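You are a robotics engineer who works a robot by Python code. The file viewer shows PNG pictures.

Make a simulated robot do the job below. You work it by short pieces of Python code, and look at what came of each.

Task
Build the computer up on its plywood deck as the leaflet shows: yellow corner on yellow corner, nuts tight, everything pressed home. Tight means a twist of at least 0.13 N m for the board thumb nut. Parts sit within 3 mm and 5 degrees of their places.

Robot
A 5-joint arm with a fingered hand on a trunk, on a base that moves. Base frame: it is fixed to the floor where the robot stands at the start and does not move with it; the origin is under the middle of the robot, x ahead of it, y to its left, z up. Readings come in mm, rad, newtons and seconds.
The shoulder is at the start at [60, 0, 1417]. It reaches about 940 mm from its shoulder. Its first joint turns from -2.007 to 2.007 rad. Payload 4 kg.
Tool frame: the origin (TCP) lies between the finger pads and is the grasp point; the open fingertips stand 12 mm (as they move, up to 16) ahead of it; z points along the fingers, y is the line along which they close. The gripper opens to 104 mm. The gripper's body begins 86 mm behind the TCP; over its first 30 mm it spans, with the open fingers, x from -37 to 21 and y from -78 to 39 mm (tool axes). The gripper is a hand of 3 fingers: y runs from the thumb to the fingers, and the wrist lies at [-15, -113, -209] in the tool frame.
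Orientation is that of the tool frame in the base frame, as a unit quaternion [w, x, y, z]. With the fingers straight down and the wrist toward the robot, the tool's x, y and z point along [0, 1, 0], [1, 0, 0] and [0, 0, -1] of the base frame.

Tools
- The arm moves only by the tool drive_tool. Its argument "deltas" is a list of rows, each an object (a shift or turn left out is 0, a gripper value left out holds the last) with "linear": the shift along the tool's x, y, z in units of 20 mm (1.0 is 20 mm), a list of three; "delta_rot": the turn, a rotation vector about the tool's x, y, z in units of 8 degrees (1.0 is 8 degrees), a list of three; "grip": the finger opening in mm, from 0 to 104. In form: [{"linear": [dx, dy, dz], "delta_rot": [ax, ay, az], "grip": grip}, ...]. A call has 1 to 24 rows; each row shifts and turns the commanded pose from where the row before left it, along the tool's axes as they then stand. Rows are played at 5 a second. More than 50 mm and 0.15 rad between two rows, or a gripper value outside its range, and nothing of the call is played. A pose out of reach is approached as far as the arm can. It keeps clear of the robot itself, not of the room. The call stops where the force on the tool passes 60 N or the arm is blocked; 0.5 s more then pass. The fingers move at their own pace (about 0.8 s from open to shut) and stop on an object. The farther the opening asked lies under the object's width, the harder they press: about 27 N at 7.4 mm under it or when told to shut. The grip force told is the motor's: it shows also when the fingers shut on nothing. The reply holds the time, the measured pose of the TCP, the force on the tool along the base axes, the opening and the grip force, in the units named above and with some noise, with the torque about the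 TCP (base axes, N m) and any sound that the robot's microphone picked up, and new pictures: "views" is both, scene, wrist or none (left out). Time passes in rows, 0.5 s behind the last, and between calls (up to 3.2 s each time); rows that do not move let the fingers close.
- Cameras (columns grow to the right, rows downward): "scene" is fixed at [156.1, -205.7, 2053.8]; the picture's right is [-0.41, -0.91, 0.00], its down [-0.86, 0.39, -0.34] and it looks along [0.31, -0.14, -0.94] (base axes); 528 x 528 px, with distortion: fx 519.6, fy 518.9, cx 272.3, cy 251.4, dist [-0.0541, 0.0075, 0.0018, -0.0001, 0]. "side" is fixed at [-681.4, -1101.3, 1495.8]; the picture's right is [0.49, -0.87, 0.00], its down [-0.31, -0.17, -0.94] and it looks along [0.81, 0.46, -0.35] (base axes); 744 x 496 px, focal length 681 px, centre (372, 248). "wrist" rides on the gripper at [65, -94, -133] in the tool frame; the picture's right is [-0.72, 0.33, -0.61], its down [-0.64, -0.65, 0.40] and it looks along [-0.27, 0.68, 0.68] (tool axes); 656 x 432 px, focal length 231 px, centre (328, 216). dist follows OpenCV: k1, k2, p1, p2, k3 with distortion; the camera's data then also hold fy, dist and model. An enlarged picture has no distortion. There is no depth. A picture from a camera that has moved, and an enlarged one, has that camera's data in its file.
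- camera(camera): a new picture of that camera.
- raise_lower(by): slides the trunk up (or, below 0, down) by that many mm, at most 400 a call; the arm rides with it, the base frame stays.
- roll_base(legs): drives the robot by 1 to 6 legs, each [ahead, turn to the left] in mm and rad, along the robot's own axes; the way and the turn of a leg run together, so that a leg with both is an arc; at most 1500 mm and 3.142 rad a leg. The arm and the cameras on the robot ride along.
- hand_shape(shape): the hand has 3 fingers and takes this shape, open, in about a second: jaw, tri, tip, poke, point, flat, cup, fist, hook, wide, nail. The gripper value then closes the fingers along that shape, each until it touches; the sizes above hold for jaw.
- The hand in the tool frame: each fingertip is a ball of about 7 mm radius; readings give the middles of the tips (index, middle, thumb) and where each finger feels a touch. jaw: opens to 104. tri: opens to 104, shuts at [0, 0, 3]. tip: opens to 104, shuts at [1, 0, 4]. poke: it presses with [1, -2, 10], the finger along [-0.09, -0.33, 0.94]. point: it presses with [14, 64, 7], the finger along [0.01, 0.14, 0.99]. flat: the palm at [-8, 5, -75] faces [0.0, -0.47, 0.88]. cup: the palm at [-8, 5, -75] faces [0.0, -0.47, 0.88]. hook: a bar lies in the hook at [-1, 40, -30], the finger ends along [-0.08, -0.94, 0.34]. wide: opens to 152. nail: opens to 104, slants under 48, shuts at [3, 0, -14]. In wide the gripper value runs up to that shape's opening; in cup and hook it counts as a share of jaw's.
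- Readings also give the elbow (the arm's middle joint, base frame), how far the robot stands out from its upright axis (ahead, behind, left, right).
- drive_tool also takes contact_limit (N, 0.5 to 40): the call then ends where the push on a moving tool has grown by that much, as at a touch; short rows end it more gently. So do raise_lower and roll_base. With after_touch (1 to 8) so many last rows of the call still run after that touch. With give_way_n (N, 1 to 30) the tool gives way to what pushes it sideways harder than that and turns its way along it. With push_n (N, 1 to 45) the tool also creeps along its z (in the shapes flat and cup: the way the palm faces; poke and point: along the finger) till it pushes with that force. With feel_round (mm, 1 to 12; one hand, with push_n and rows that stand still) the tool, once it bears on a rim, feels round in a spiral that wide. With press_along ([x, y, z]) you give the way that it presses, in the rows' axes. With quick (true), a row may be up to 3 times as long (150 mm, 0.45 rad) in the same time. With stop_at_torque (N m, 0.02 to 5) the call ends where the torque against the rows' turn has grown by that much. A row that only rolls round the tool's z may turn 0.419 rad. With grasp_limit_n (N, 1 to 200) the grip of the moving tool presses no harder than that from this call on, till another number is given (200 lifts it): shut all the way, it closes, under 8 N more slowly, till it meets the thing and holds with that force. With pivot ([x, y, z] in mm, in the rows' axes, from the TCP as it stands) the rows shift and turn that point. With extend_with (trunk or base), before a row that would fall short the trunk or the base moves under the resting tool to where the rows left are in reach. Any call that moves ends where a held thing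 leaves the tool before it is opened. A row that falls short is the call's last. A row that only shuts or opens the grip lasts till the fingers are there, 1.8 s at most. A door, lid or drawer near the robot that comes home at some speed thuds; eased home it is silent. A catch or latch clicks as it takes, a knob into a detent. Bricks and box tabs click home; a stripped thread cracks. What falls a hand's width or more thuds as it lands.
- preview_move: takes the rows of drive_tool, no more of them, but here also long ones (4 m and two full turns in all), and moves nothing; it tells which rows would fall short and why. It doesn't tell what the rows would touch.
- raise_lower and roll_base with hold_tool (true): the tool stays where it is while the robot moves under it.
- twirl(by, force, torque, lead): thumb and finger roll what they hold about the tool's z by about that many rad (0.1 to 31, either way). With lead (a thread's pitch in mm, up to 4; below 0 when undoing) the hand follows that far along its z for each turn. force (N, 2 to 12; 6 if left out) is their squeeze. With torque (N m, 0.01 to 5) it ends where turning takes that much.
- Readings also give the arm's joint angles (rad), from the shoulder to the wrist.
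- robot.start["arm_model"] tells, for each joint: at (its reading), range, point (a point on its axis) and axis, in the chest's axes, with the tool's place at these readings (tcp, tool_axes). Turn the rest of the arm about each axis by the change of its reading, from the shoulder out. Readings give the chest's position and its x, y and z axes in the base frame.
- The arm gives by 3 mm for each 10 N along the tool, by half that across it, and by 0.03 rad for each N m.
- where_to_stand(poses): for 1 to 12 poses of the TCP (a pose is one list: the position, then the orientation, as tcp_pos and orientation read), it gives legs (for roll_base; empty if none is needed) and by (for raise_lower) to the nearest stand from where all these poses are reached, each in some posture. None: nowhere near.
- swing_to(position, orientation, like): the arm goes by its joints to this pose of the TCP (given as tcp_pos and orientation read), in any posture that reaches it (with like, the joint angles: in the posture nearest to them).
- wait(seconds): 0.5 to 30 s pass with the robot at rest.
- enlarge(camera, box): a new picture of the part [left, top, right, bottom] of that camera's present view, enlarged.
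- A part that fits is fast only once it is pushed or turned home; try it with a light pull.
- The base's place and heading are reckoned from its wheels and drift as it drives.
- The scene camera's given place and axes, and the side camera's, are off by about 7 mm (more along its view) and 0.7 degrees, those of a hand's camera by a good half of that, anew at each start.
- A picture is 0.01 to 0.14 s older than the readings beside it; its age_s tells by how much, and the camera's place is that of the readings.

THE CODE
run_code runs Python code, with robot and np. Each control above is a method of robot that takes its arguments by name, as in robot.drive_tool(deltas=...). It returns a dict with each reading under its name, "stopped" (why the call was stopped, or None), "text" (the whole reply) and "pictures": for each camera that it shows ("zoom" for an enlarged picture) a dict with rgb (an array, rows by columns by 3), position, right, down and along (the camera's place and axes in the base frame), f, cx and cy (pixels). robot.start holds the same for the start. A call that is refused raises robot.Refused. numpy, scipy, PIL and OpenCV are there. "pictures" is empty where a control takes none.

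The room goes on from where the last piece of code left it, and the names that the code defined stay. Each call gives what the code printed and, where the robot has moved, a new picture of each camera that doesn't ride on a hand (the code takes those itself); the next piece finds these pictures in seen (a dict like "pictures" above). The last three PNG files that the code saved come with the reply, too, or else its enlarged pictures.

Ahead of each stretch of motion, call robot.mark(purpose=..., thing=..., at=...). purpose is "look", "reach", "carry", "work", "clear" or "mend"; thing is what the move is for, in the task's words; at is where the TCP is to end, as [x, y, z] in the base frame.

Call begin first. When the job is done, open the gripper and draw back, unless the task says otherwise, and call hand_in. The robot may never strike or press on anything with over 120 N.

Request:
begin()

```text
The code runs in /workdir/runs/start0.
time_s: 0.0
tcp_pos: [19.2, -283.6, 954.6]
orientation: [0.244, 0.963, -0.111, -0.008]
force: [0.2, 0.3, 1.1]
moment: [-0.01, 0.03, -0.01]
finger_gap: 103.6
grip_force: 0.0
shape: jaw
fingertips: [[6.1, 57.8, 3.5], [-11.0, 58.2, 4.2], [0.5, -58.8, 2.6]]
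joint angles: [1.773, 1.681, 0.0, 2.332, 0.0, -2.011, 0.044]
elbow: [-9.3, -327.5, 1344.0]
trunk travel left (down, up): [-930.0, 60.0]
robot x, y, heading: [0.3, 1.4, 0.0]
stands out: [286.0, 286.0, 326.0, 405.0]
chest position: [0.0, -0.4, 1418.1]
chest axes: [[1.0, 0.0, 0.0], [0.0, 1.0, 0.0], [0.0, 0.0, 1.0]]
at 0 s; pictures: scene, side
```

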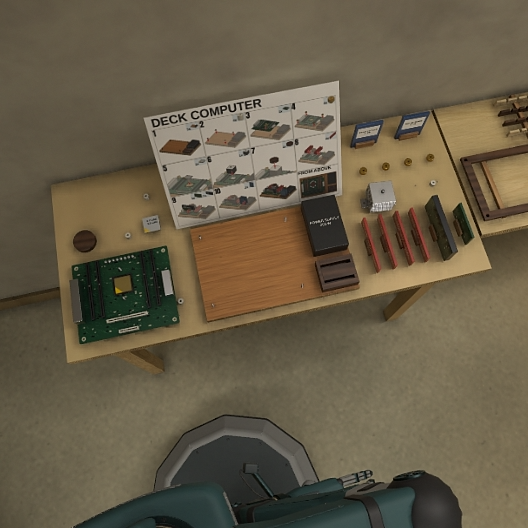

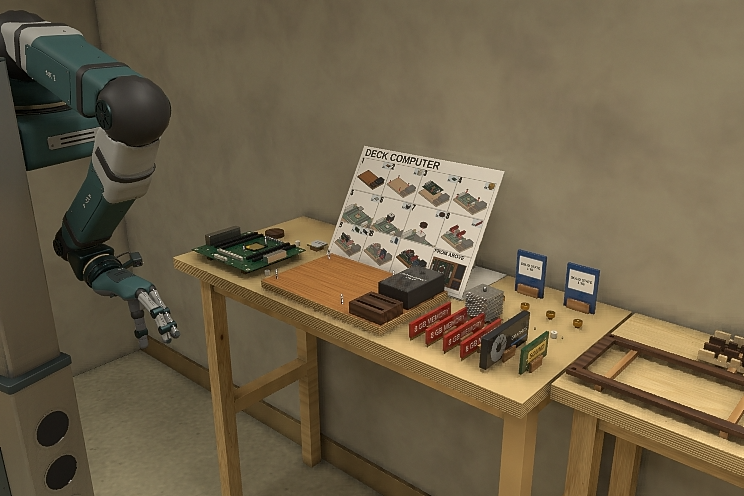

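```python
from PIL import Image
print(robot.start.keys())
print(robot.start['arm_model'])
for k,v in robot.start['pictures'].items():
    print(k,{a:b for a,b in v.items() if a!='rgb'})
r=robot.enlarge(camera='scene',box=[140,75,350,235])
print(r['text']); print({a:b for a,b in r['pictures']['zoom'].items() if a!='rgb'}, r['pictures']['zoom']['rgb'].shape)
r=robot.enlarge(camera='side',box=[320,135,520,305])
```

```text
dict_keys(['stopped', 'text', 'time_s', 'tcp_pos', 'orientation', 'force', 'moment', 'finger_gap', 'grip_force', 'shape', 'fingertips', 'joint angles', 'elbow', 'trunk travel left (down, up)', 'robot x, y, heading', 'stands out', 'chest position', 'chest axes', 'pictures', 'arm_model'])
{'at': [1.77325, 1.6811, 0.0, 2.33193, 0.0, -2.0101, 0.04311], 'range': [[-1.95477, 1.95477], [-0.31416, 2.70526], [0.0, 0.0], [0.03491, 2.56563], [0.0, 0.0], [-2.00713, 2.00713], [-3.00197, 3.00197]], 'point': [[60.0, 0.1, -99.9], [60.0, 0.1, 0.1], [39.7, -99.1, -11.1], [-7.0, -326.3, -74.4], [5.7, -264.8, -176.1], [42.8, -84.1, -331.3], [30.0, -146.3, -360.6]], 'axis': [[0.0, 0.0, -1.0], [0.9796, -0.2011, 0.0], [0.0, 0.0, 0.0], [0.9796, -0.2011, 0.0], [0.0, 0.0, 0.0], [0.9796, -0.2011, 0.0], [-0.1826, -0.8895, -0.4188]], 'slides': [False, False, False, False, False, False, False], 'tcp': [19.0, -282.6, -461.3], 'tool_axes': [[0.975, -0.2186, 0.0391], [-0.2108, -0.8557, 0.4725], [-0.0699, -0.469, -0.8805]]}
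scene {'position': array([ 156.1, -205.7, 2053.8]), 'right': array([-0.4123, -0.9111,  0.    ]), 'down': array([-0.8583,  0.3884, -0.3353]), 'along': array([ 0.3054, -0.1382, -0.9421]), 'f': 519.6, 'cx': 272.3, 'cy': 251.4, 'fy': 518.9, 'dist': array([-0.0541,  0.0075,  0.0018, -0.0001,  0.    ]), 'model': 'radial', 'age_s': 0.122}
wrist {'position': array([ 112.3, -153.7, 1030. ]), 'right': array([-0.7269,  0.1654,  0.6665]), 'down': array([-0.5155,  0.5098, -0.6887]), 'along': array([-0.4538, -0.8442, -0.2854]), 'f': 231.3, 'cx': 328.0, 'cy': 216.0, 'age_s': 0.106}
side {'position': array([ -681.4, -1101.3,  1495.8]), 'right': array([ 0.492 , -0.8706,  0.    ]), 'down': array([-0.3061, -0.173 , -0.9362]), 'along': array([ 0.815 ,  0.4606, -0.3516]), 'f': 681.4, 'cx': 372.0, 'cy': 248.0, 'age_s': 0.11}
2.49 times; it has an f, cx and cy of its own
{'position': array([ 156.1, -205.7, 2053.8]), 'right': array([-0.4123, -0.9111,  0.    ]), 'down': array([-0.8583,  0.3884, -0.3353]), 'along': array([ 0.3054, -0.1382, -0.9421]), 'f': 1293.2, 'cx': 332.8, 'cy': 506.8, 'age_s': 0.122} (528, 528, 3)
at 0 s; pictures: 002_zoom.png, 003_zoom.png
```

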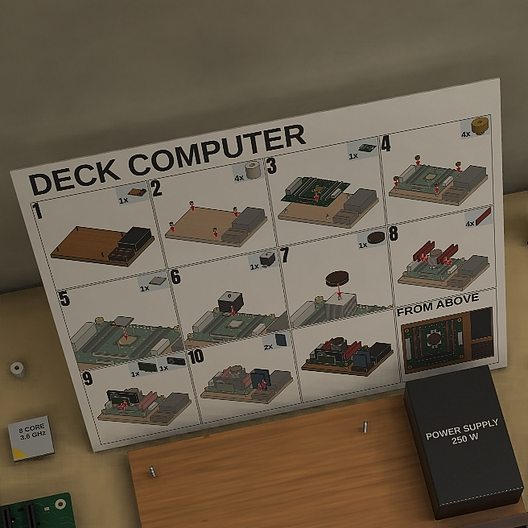

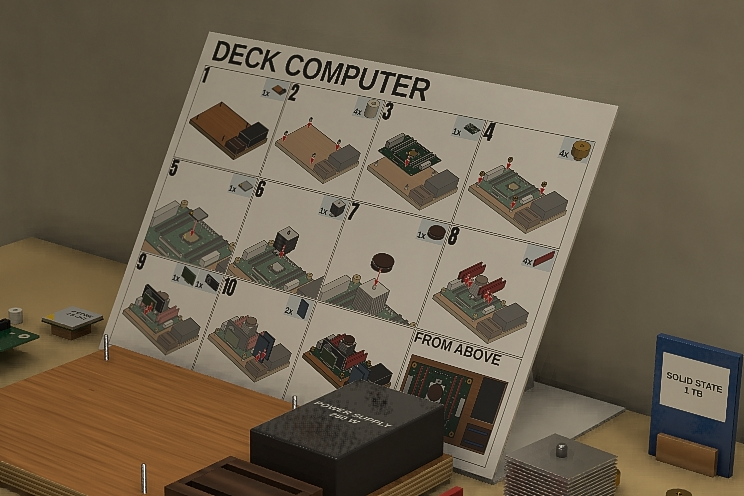

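```python
def Z(cam,box,name=None,scale=1):
    r=robot.enlarge(camera=cam,box=[float(b) for b in box]); p=r['pictures']['zoom']
    if name:
        im=Image.fromarray(p['rgb'])
        if scale!=1: im=im.resize((int(im.width*scale),int(im.height*scale)),Image.LANCZOS)
        im.save(name)
    return p
a=Z('scene',[148,105,248,205],'a.png',2)
b=Z('scene',[240,85,340,185],'b.png',2)
c=Z('scene',[255,135,345,225],'c.png',2)
```

```text
at 0 s; pictures: a.png, b.png, c.png
```

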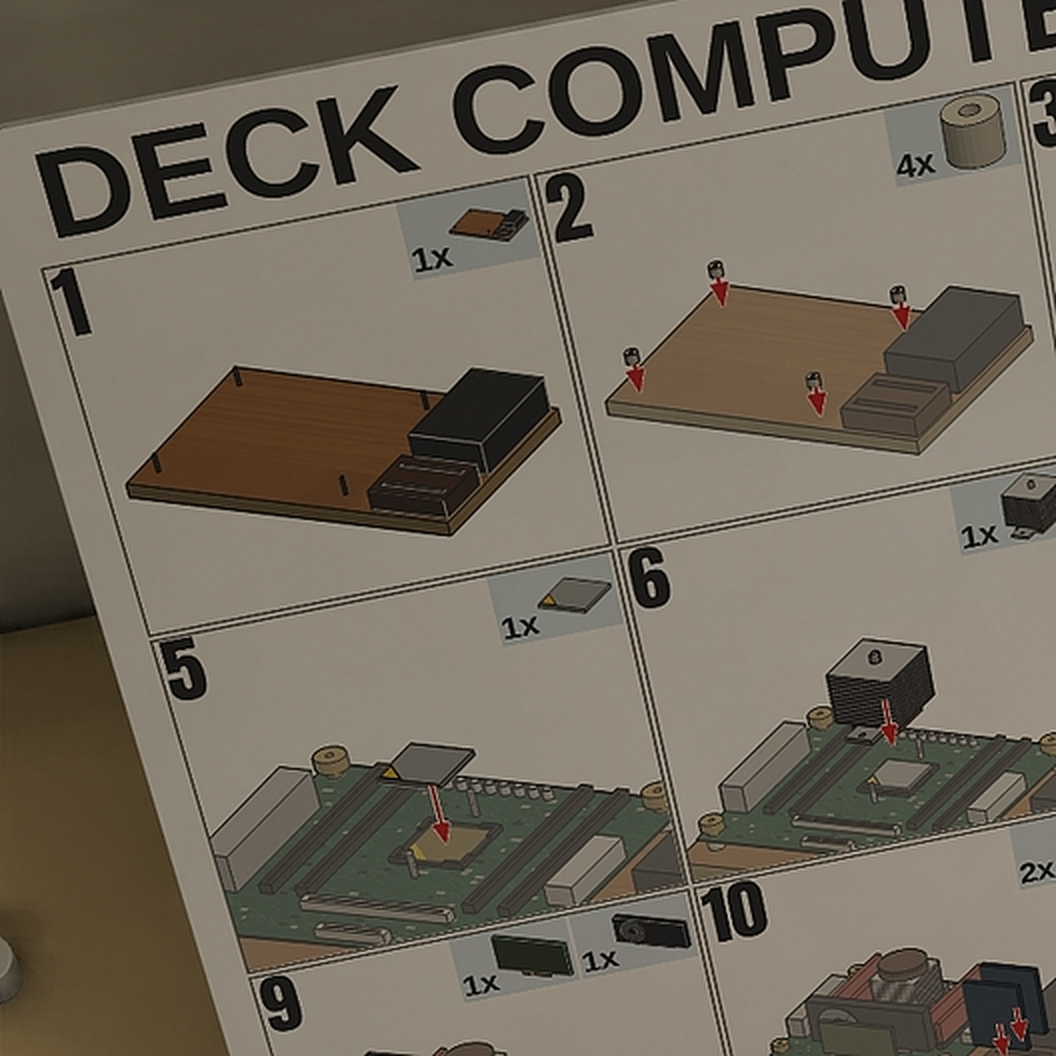

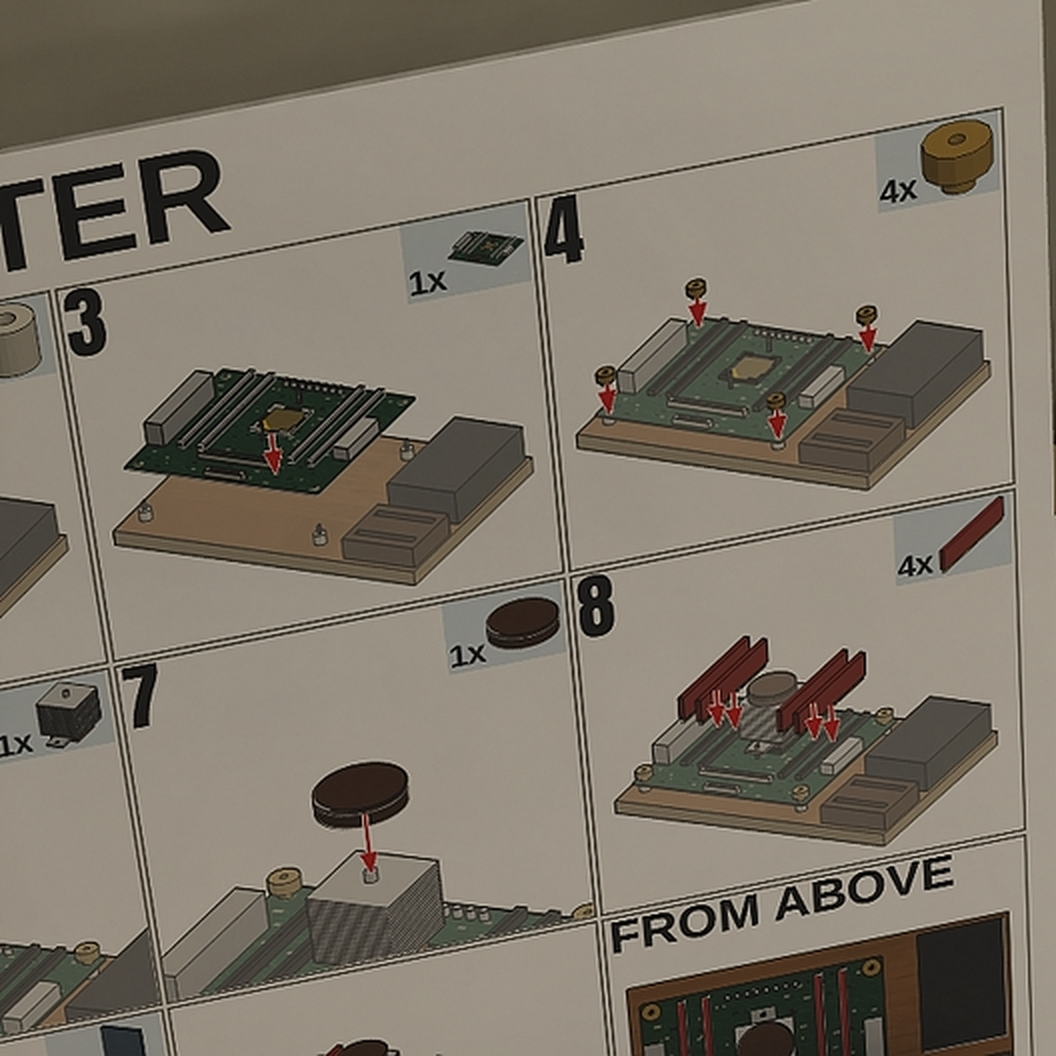

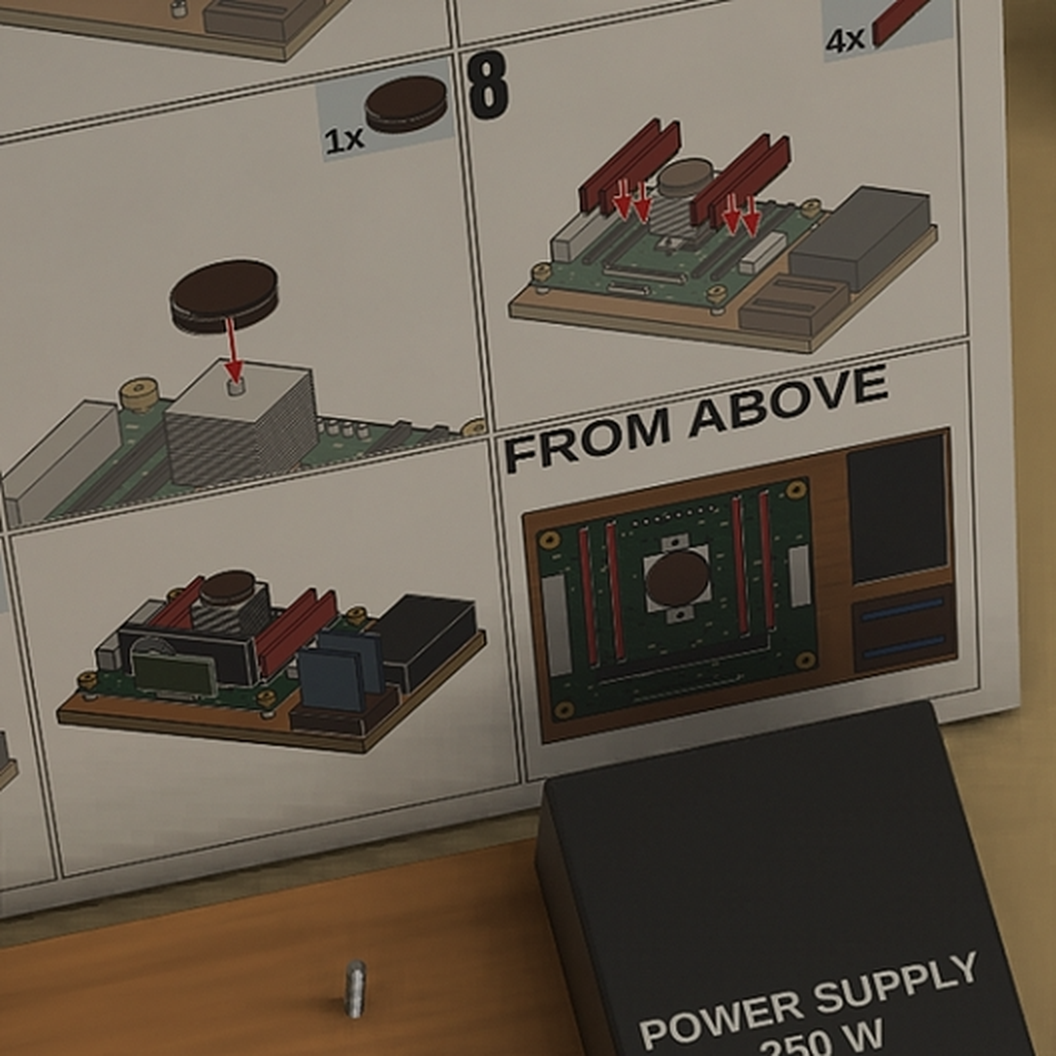

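```python
a=Z('scene',[168,160,258,250],'a.png',2)
b=Z('scene',[62,225,192,355],'b.png',2)
c=Z('scene',[345,105,485,275],'c.png',2)
```

```text
at 0 s; pictures: a.png, b.png, c.png
```

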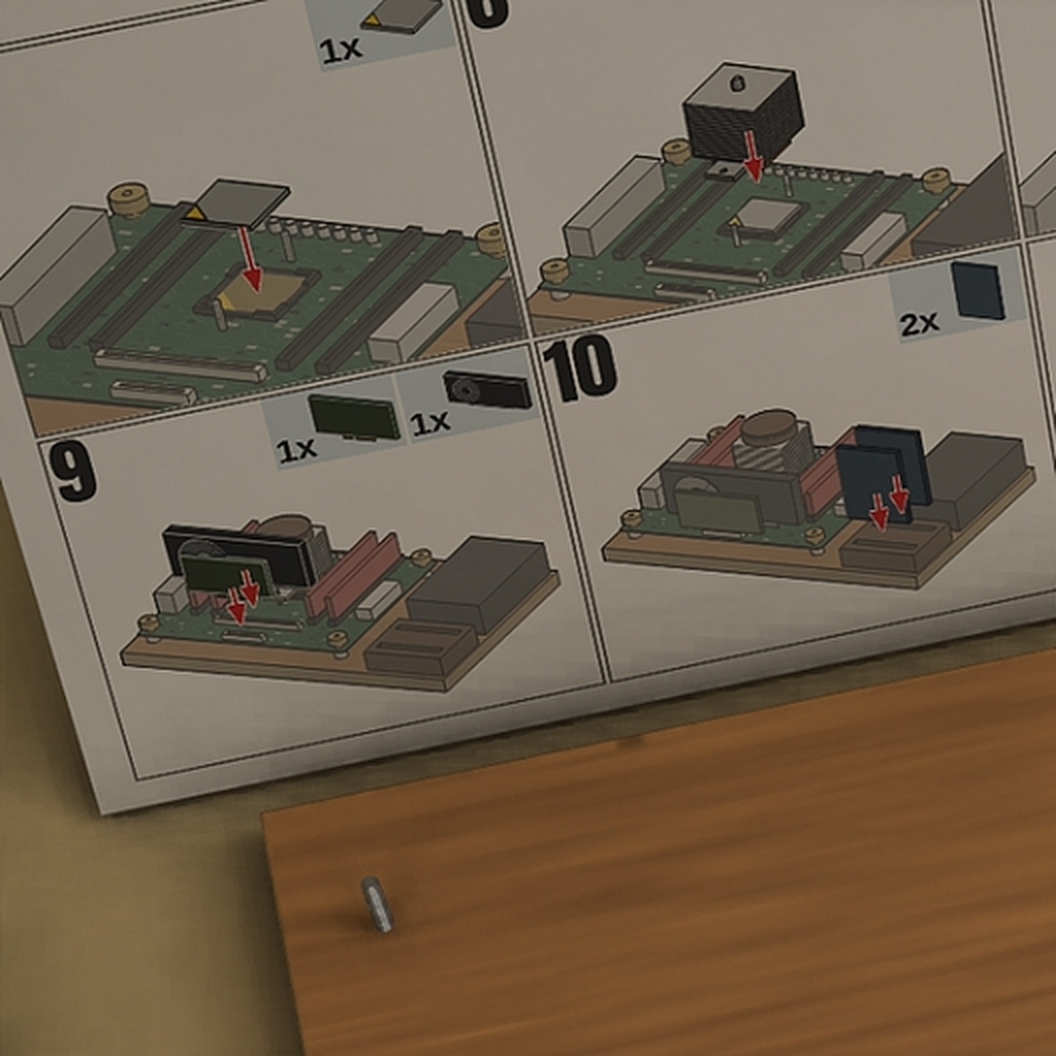

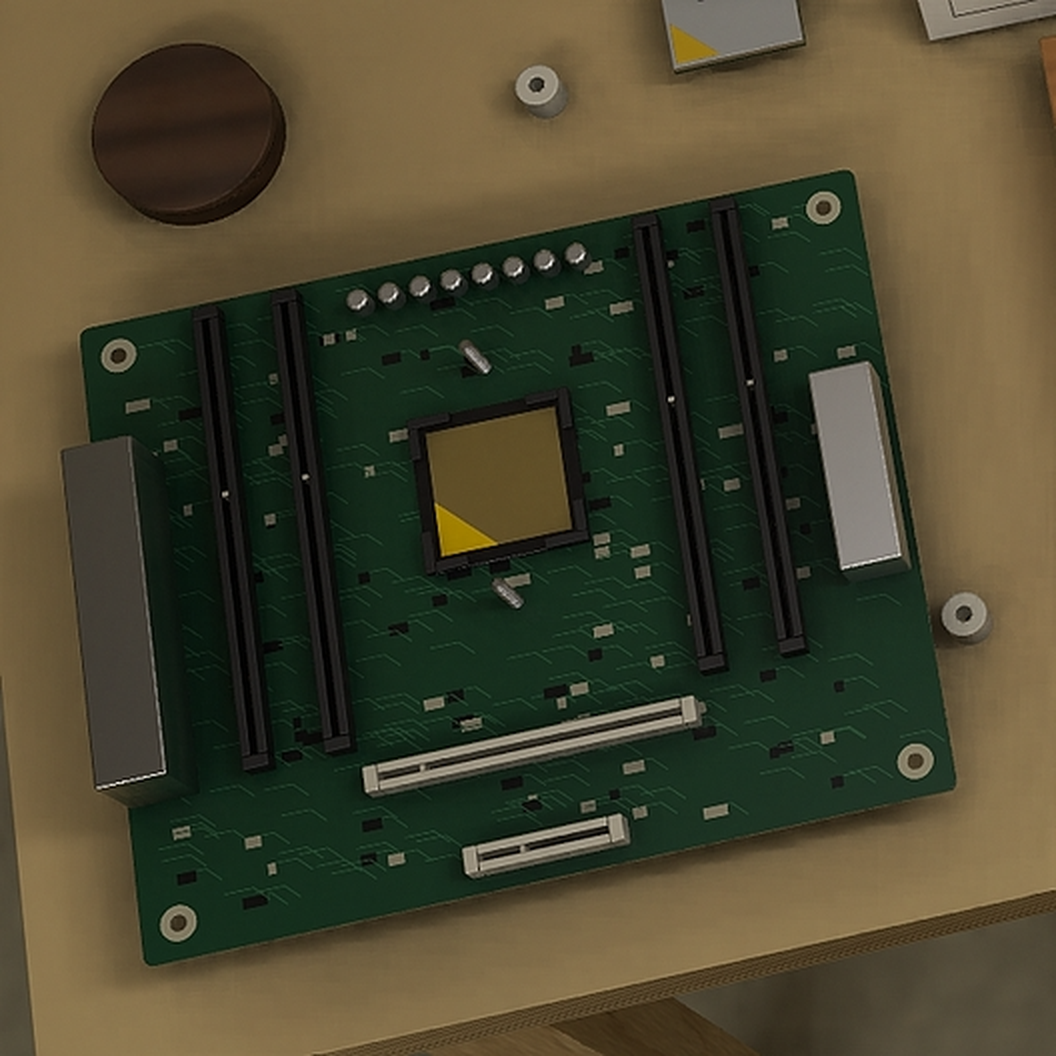

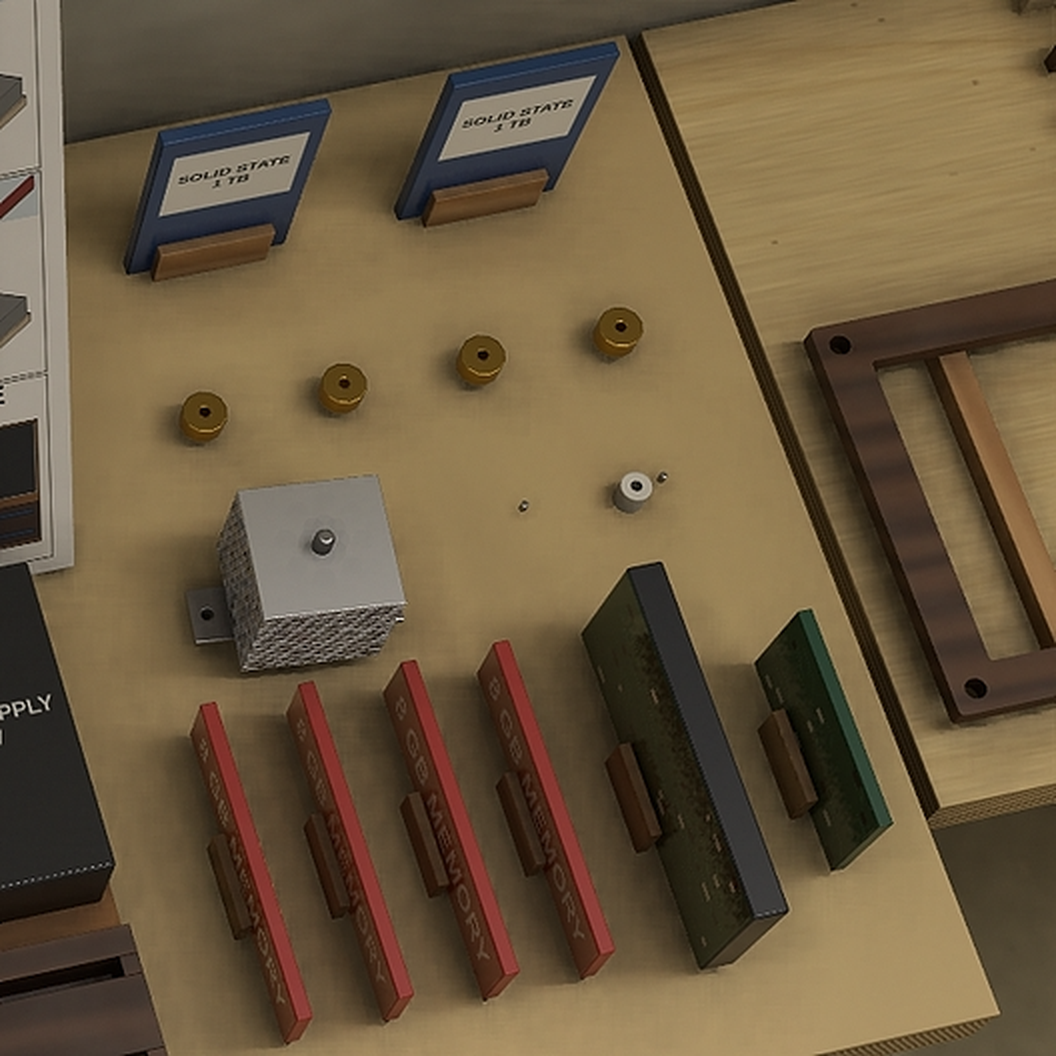

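```python
a=Z('side',[180,205,340,311],'a.png',2)
b=Z('side',[400,265,580,385],'b.png',2)
c=Z('side',[255,240,435,360],'c.png',2)
```

```text
at 0 s; pictures: a.png, b.png, c.png
```

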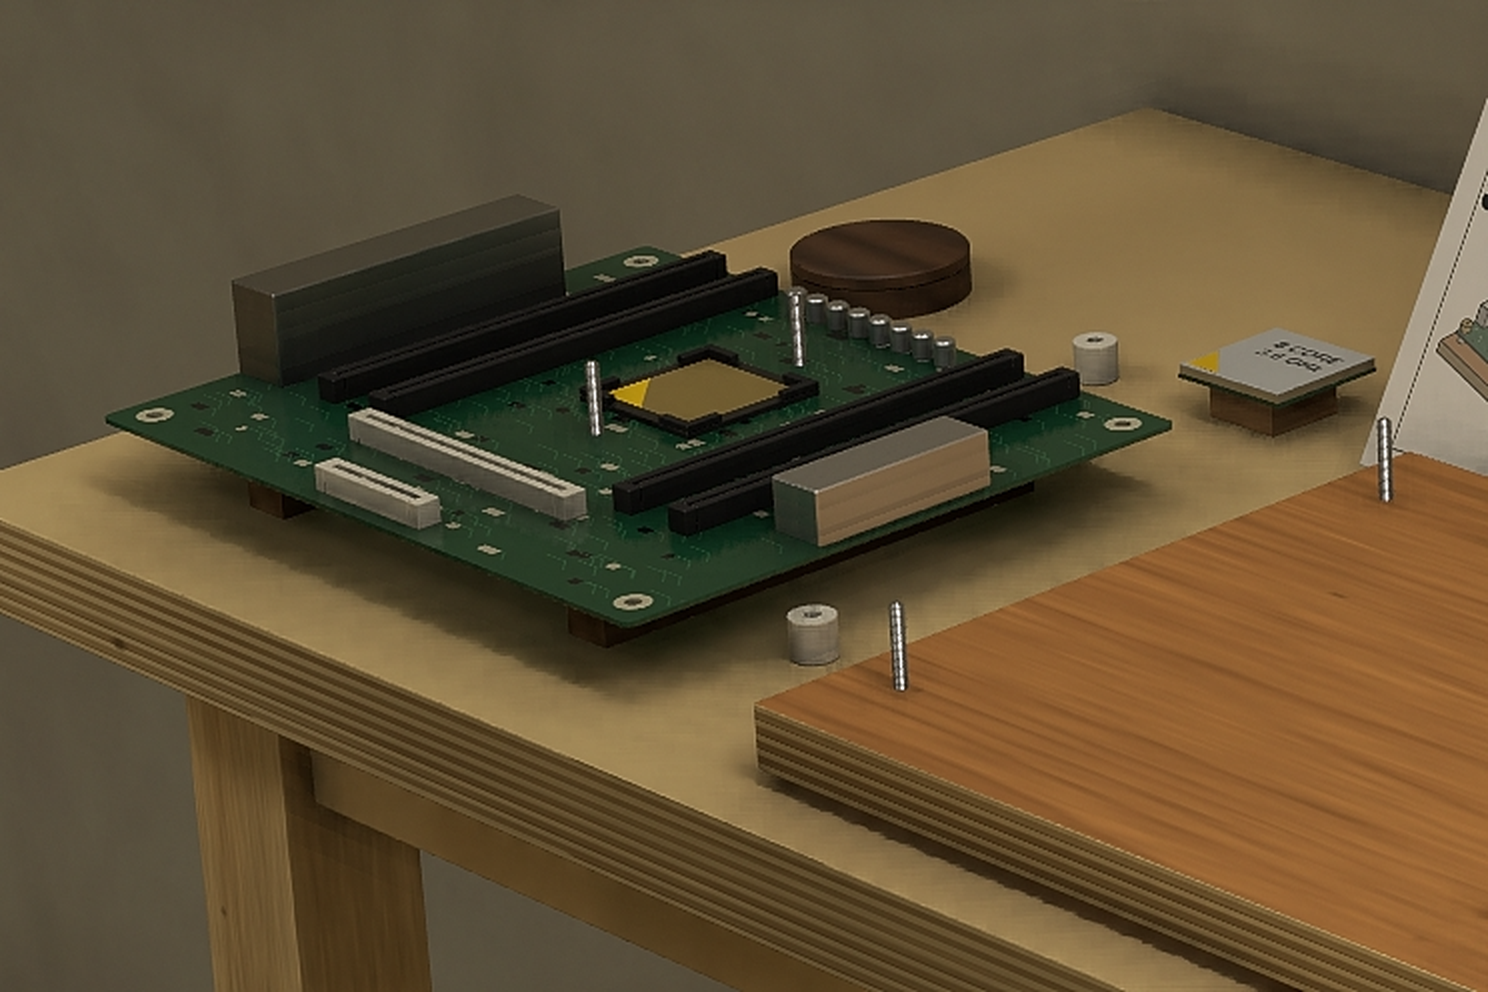

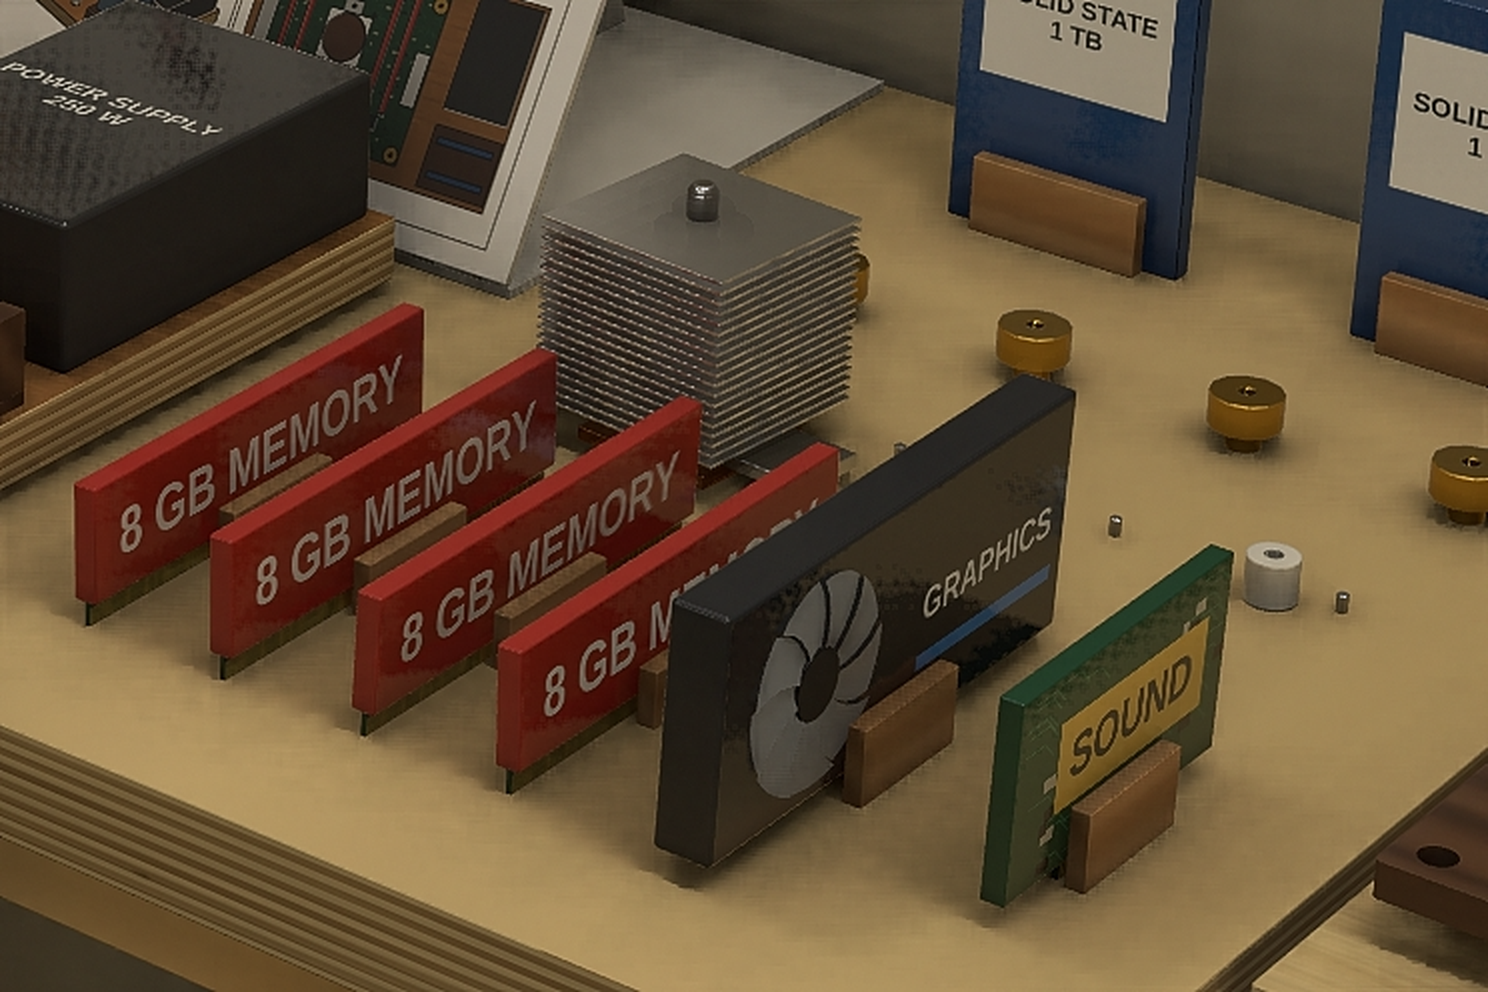

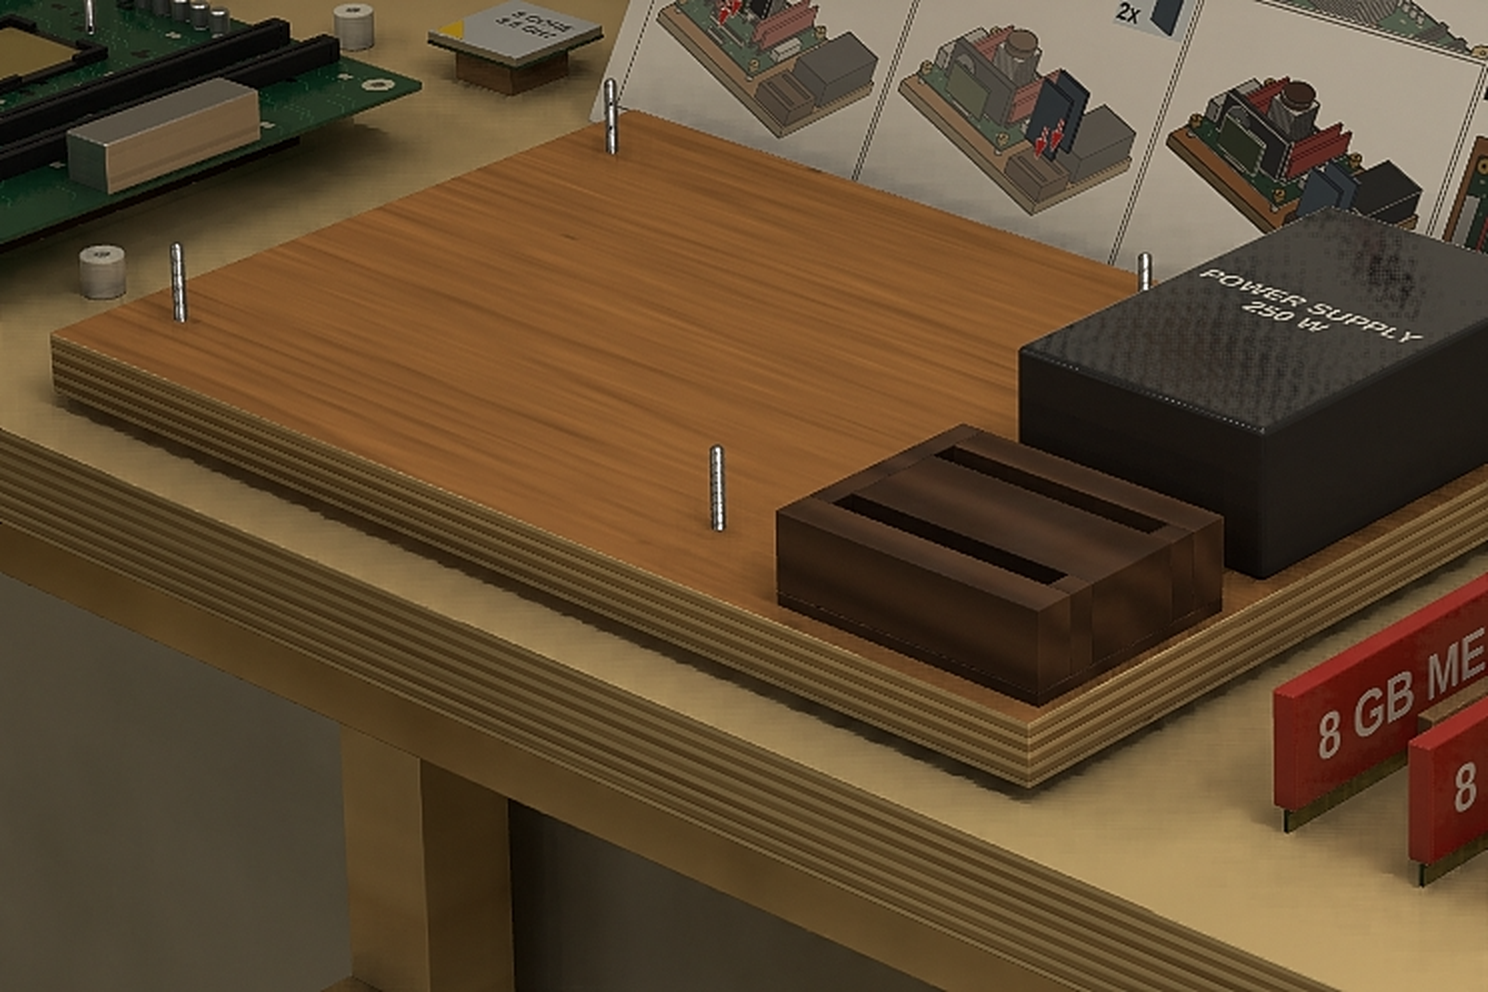

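```python
import time, cv2
from scipy.spatial.transform import Rotation as Ro
from scipy.optimize import least_squares
np.set_printoptions(precision=2,suppress=True,linewidth=150)
def camR(p):
    M=np.array([p['right'],p['down'],p['along']],float)
    U,S,Vt=np.linalg.svd(M); return U@Vt
def ray(p,uv):
    x=(uv[0]-p['cx'])/p['f']; y=(uv[1]-p['cy'])/p.get('fy',p['f'])
    if p.get('dist') is not None:
        K=np.array([[p['f'],0,p['cx']],[0,p['fy'],p['cy']],[0,0,1]])
        x,y=cv2.undistortPoints(np.array([[uv]],float),K,np.array(p['dist'],float))[0,0]
    d=camR(p).T@np.array([x,y,1.]); return np.array(p['position'],float),d/np.linalg.norm(d)
def tri(rays):
    A=np.zeros((3,3));b=np.zeros(3)
    for o,d in rays:
        M=np.eye(3)-np.outer(d,d);A+=M;b+=M@o
    X=np.linalg.solve(A,b)
    return X,[float(np.linalg.norm(np.cross(X-o,d))) for o,d in rays]
def onz(p,uv,z):
    o,d=ray(p,uv); return o+d*(z-o[2])/d[2]
S0=robot.start['pictures']['scene'];D0=robot.start['pictures']['side']
sb=Z('scene',[62,225,192,355]); sc=Z('scene',[345,105,485,275])
h=lambda x,y:(x/2,y/2)
for n,u,v in [('hFL',(178,923),(155,414)),('hFR',(915,761),(632,601)),('hBR',(823,207),(1122,423)),('hBL',(118,355),(640,261)),('sp1',(964,613),(812,613)),('sp2',(537,85),(1095,340))]:
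    print(n,tri([ray(sb,h(*u)),ray(a,h(*v))]))
for n,u,v in [('n2',(344,383),(1035,324)),('n3',(483,355),(1247,391)),('n4',(621,326),(1471,462)),('sp4',(637,486),(1273,554))]:
    print(n,tri([ray(sc,h(*u)),ray(b,h(*v))]))
for n,u in [('tFL',(67,361)),('tFR',(491,268)),('tBL',(51,184)),('tBR',(432,109))]:
    print(n,onz(S0,u,850))
Z('scene',[185,190,365,330],'a.png',2)
Z('scene',[110,175,200,265],'b.png',2)
Z('side',[40,210,220,360],'c.png',2)
```

```text
hFL (array([523.63, 100.61, 876.12]), [2.2036789685356126, 2.203678968535495])
hFR (array([ 479.46, -105.38,  877.93]), [0.5983621801896304, 0.5983621801896383])
hBR (array([ 648.94, -139.61,  877.23]), [0.0023901862884897346, 0.002390186288669096])
hBL (array([693.35,  66.9 , 875.05]), [1.3610373050322637, 1.3610373050320124])
sp1 (array([ 517.77, -132.94,  866.46]), [0.36955893298890996, 0.36955893298892845])
sp2 (array([728.42, -73.06, 864.26]), [0.5202063893719321, 0.5202063893719493])
n2 (array([ 629.82, -739.17,  873.7 ]), [3.2686448993136774, 3.2686448993136863])
n3 (array([ 617.08, -798.12,  874.26]), [3.5316110321804746, 3.5316110321808654])
n4 (array([ 604.86, -857.2 ,  874.63]), [3.9462433659140506, 3.9462433659141953])
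sp4 (array([ 537.93, -826.97,  871.89]), [3.7221413831195505, 3.722141383119206])
tFL [497.19 160.18 850.  ]
tFR [ 285.97 -853.79  850.  ]
tBL [955.15  66.39 850.  ]
tBR [ 745.44 -955.66  850.  ]
at 0 s; pictures: a.png, b.png, c.png
```

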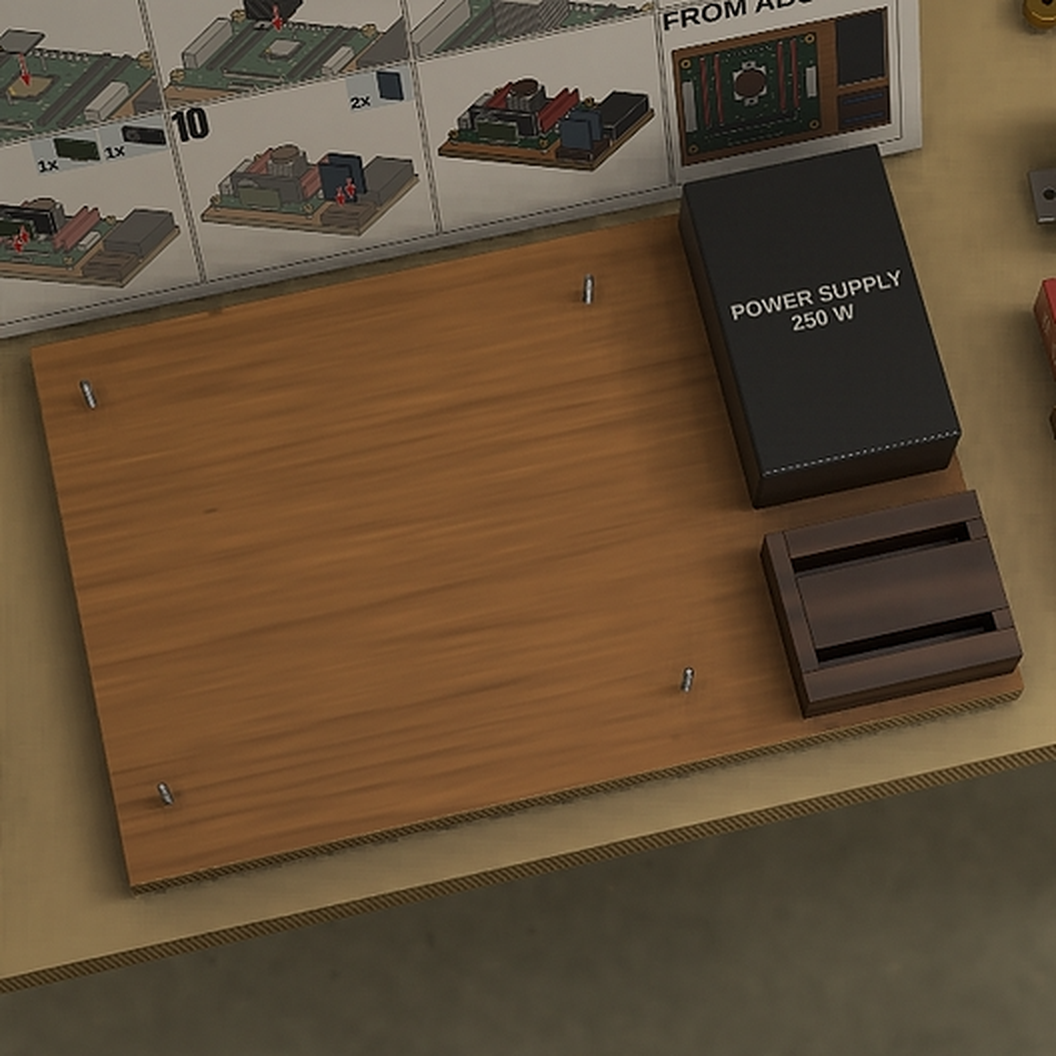

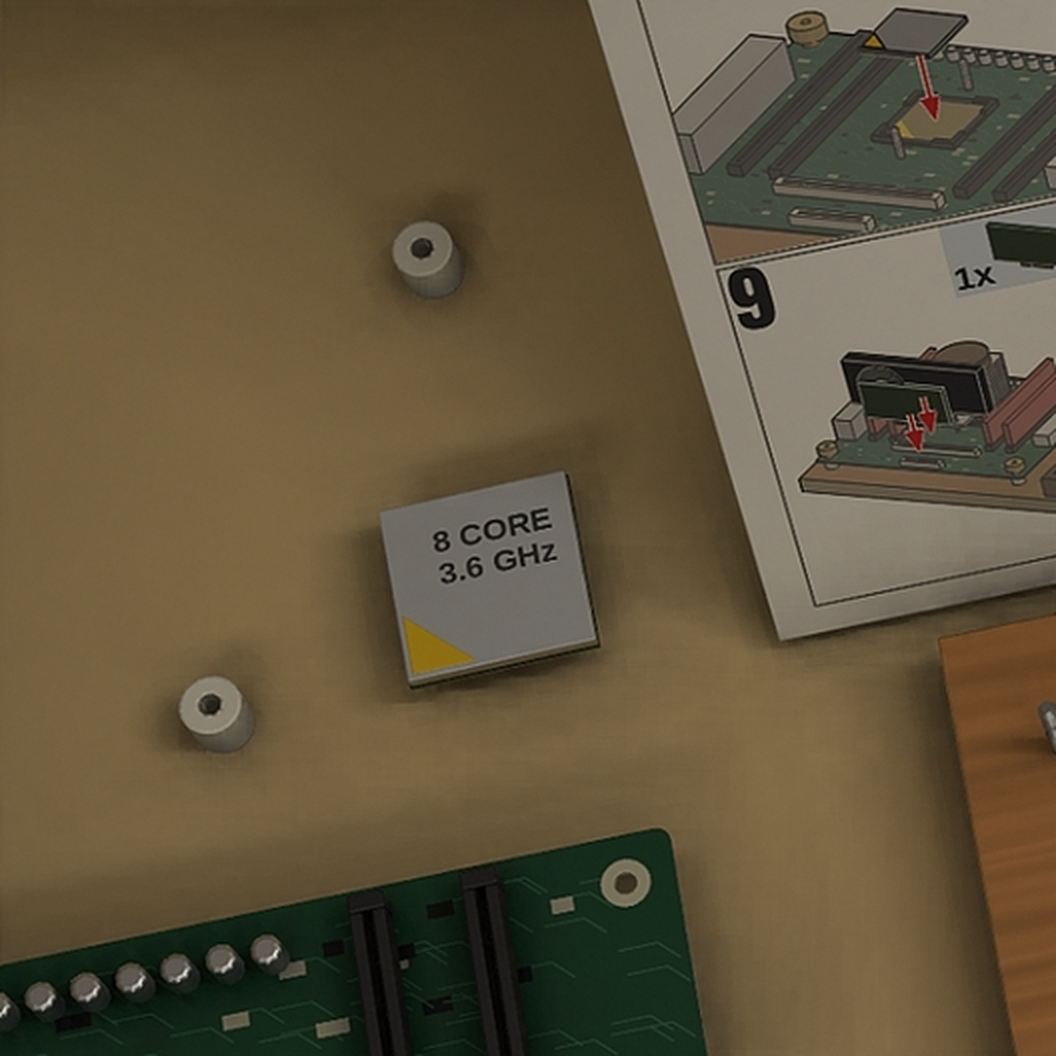

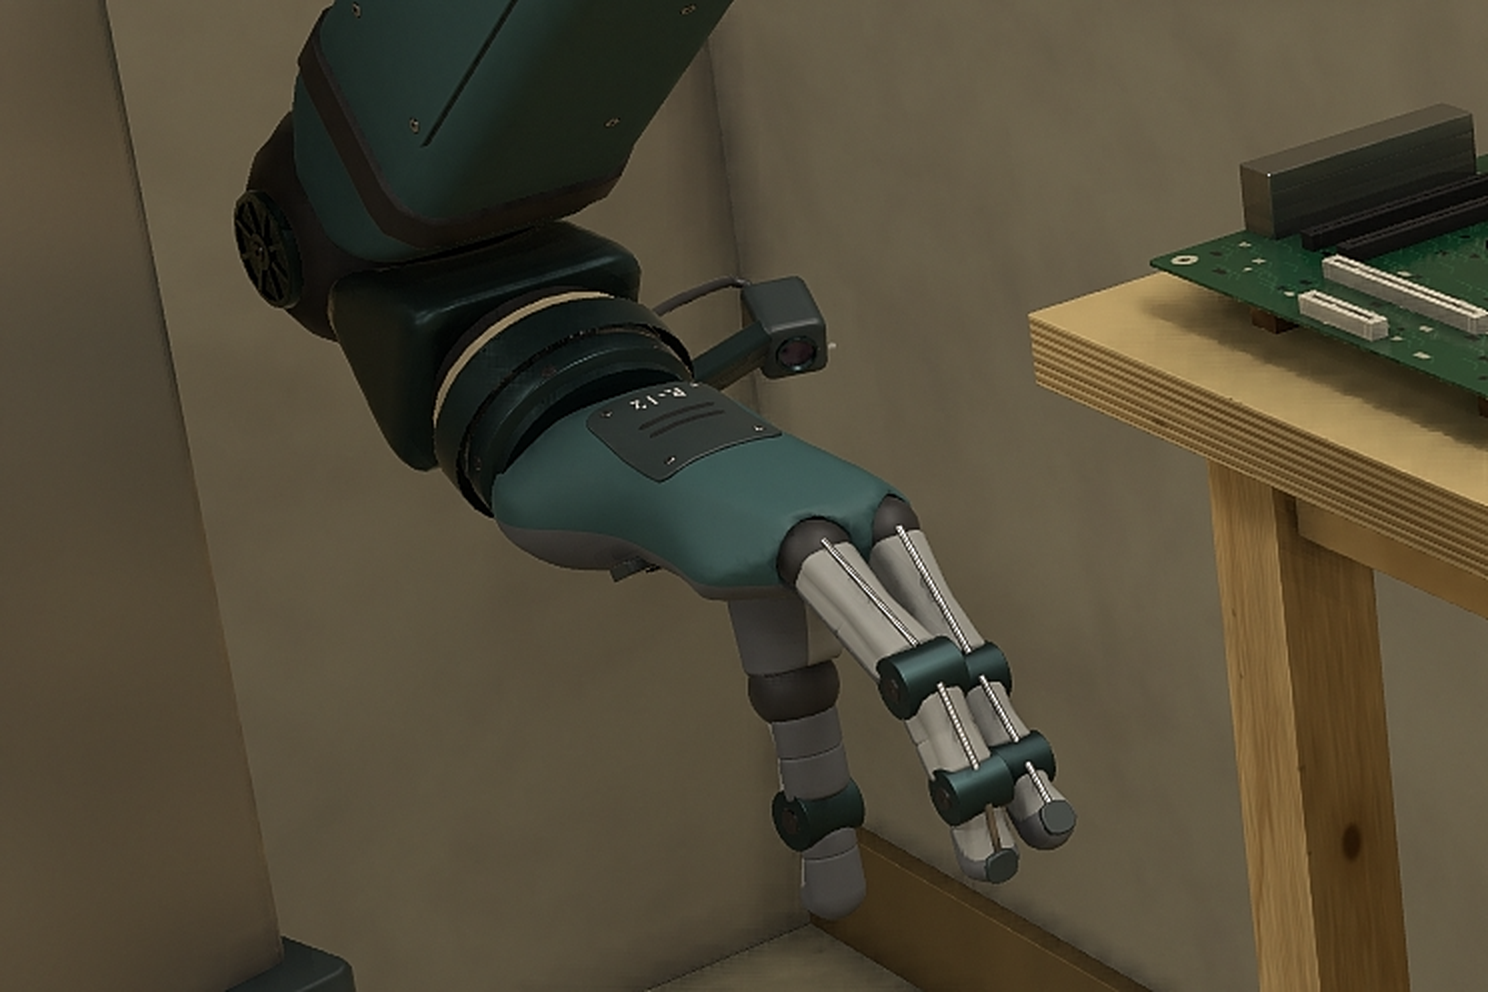

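```python
import pickle
def mosaic(cam,box,avg=1):
    W,H={'scene':(528,528),'side':(744,496),'wrist':(656,432)}[cam]
    tw,th=W/6,H/6
    nx=max(1,int(np.ceil((box[2]-box[0]-tw)/(tw*0.88)))+1); ny=max(1,int(np.ceil((box[3]-box[1]-th)/(th*0.88)))+1)
    xs=np.linspace(box[0],max(box[0],box[2]-tw),nx); ys=np.linspace(box[1],max(box[1],box[3]-th),ny)
    T=[]
    for y in ys:
        for x in xs:
            for k in range(avg):
                T.append(Z(cam,[x,y,x+tw,y+th]))
    f=T[0]['f']
    x0=min(-t['cx']*f/t['f'] for t in T); y0=min(-t['cy']*f/t['f'] for t in T)
    x1=max((W-t['cx'])*f/t['f'] for t in T); y1=max((H-t['cy'])*f/t['f'] for t in T)
    w,hh=int(x1-x0),int(y1-y0)
    acc=np.zeros((hh,w,3),np.float32);wt=np.zeros((hh,w),np.float32)
    wx=np.minimum(np.arange(W)+1,W-np.arange(W)).clip(0,25);wy=np.minimum(np.arange(H)+1,H-np.arange(H)).clip(0,25)
    wm=np.outer(wy,wx).astype(np.float32)
    for t in T:
        s=f/t['f']; M=np.array([[s,0,-t['cx']*s-x0],[0,s,-t['cy']*s-y0]])
        ww=cv2.warpAffine(wm,M,(w,hh),flags=cv2.INTER_LINEAR)
        acc+=cv2.warpAffine(t['rgb'].astype(np.float32),M,(w,hh),flags=cv2.INTER_CUBIC,borderMode=cv2.BORDER_REPLICATE)*ww[...,None];wt+=ww
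    p=dict(T[0]);p['rgb']=(acc/np.maximum(wt,1e-6)[...,None]).clip(0,255).astype(np.uint8);p['cx']=-x0;p['cy']=-y0
    for k in ['position','right','down','along']: p[k]=np.mean([t[k] for t in T],0)
    return p
t0=time.time()
MS=mosaic('scene',[45,75,500,370]); print(time.time()-t0,MS['rgb'].shape,MS['f'],MS['cx'],MS['cy'])
MD=mosaic('side',[60,135,650,430]); print(time.time()-t0,MD['rgb'].shape,MD['f'],MD['cx'],MD['cy'])
pickle.dump((MS,MD),open('mos0.pkl','wb'))
Image.fromarray(MS['rgb']).resize((MS['rgb'].shape[1]//2,MS['rgb'].shape[0]//2),Image.LANCZOS).save('a.png')
Image.fromarray(MD['rgb']).resize((MD['rgb'].shape[1]//2,MD['rgb'].shape[0]//2),Image.LANCZOS).save('b.png')
```

```text
25.776981830596924 (1741, 2680, 3) 3007.1 1338.8 1043.5063411224287
64.59701418876648 (1769, 3538, 3) 4086.6 1871.4 677.7
at 0 s; pictures: a.png, b.png
```

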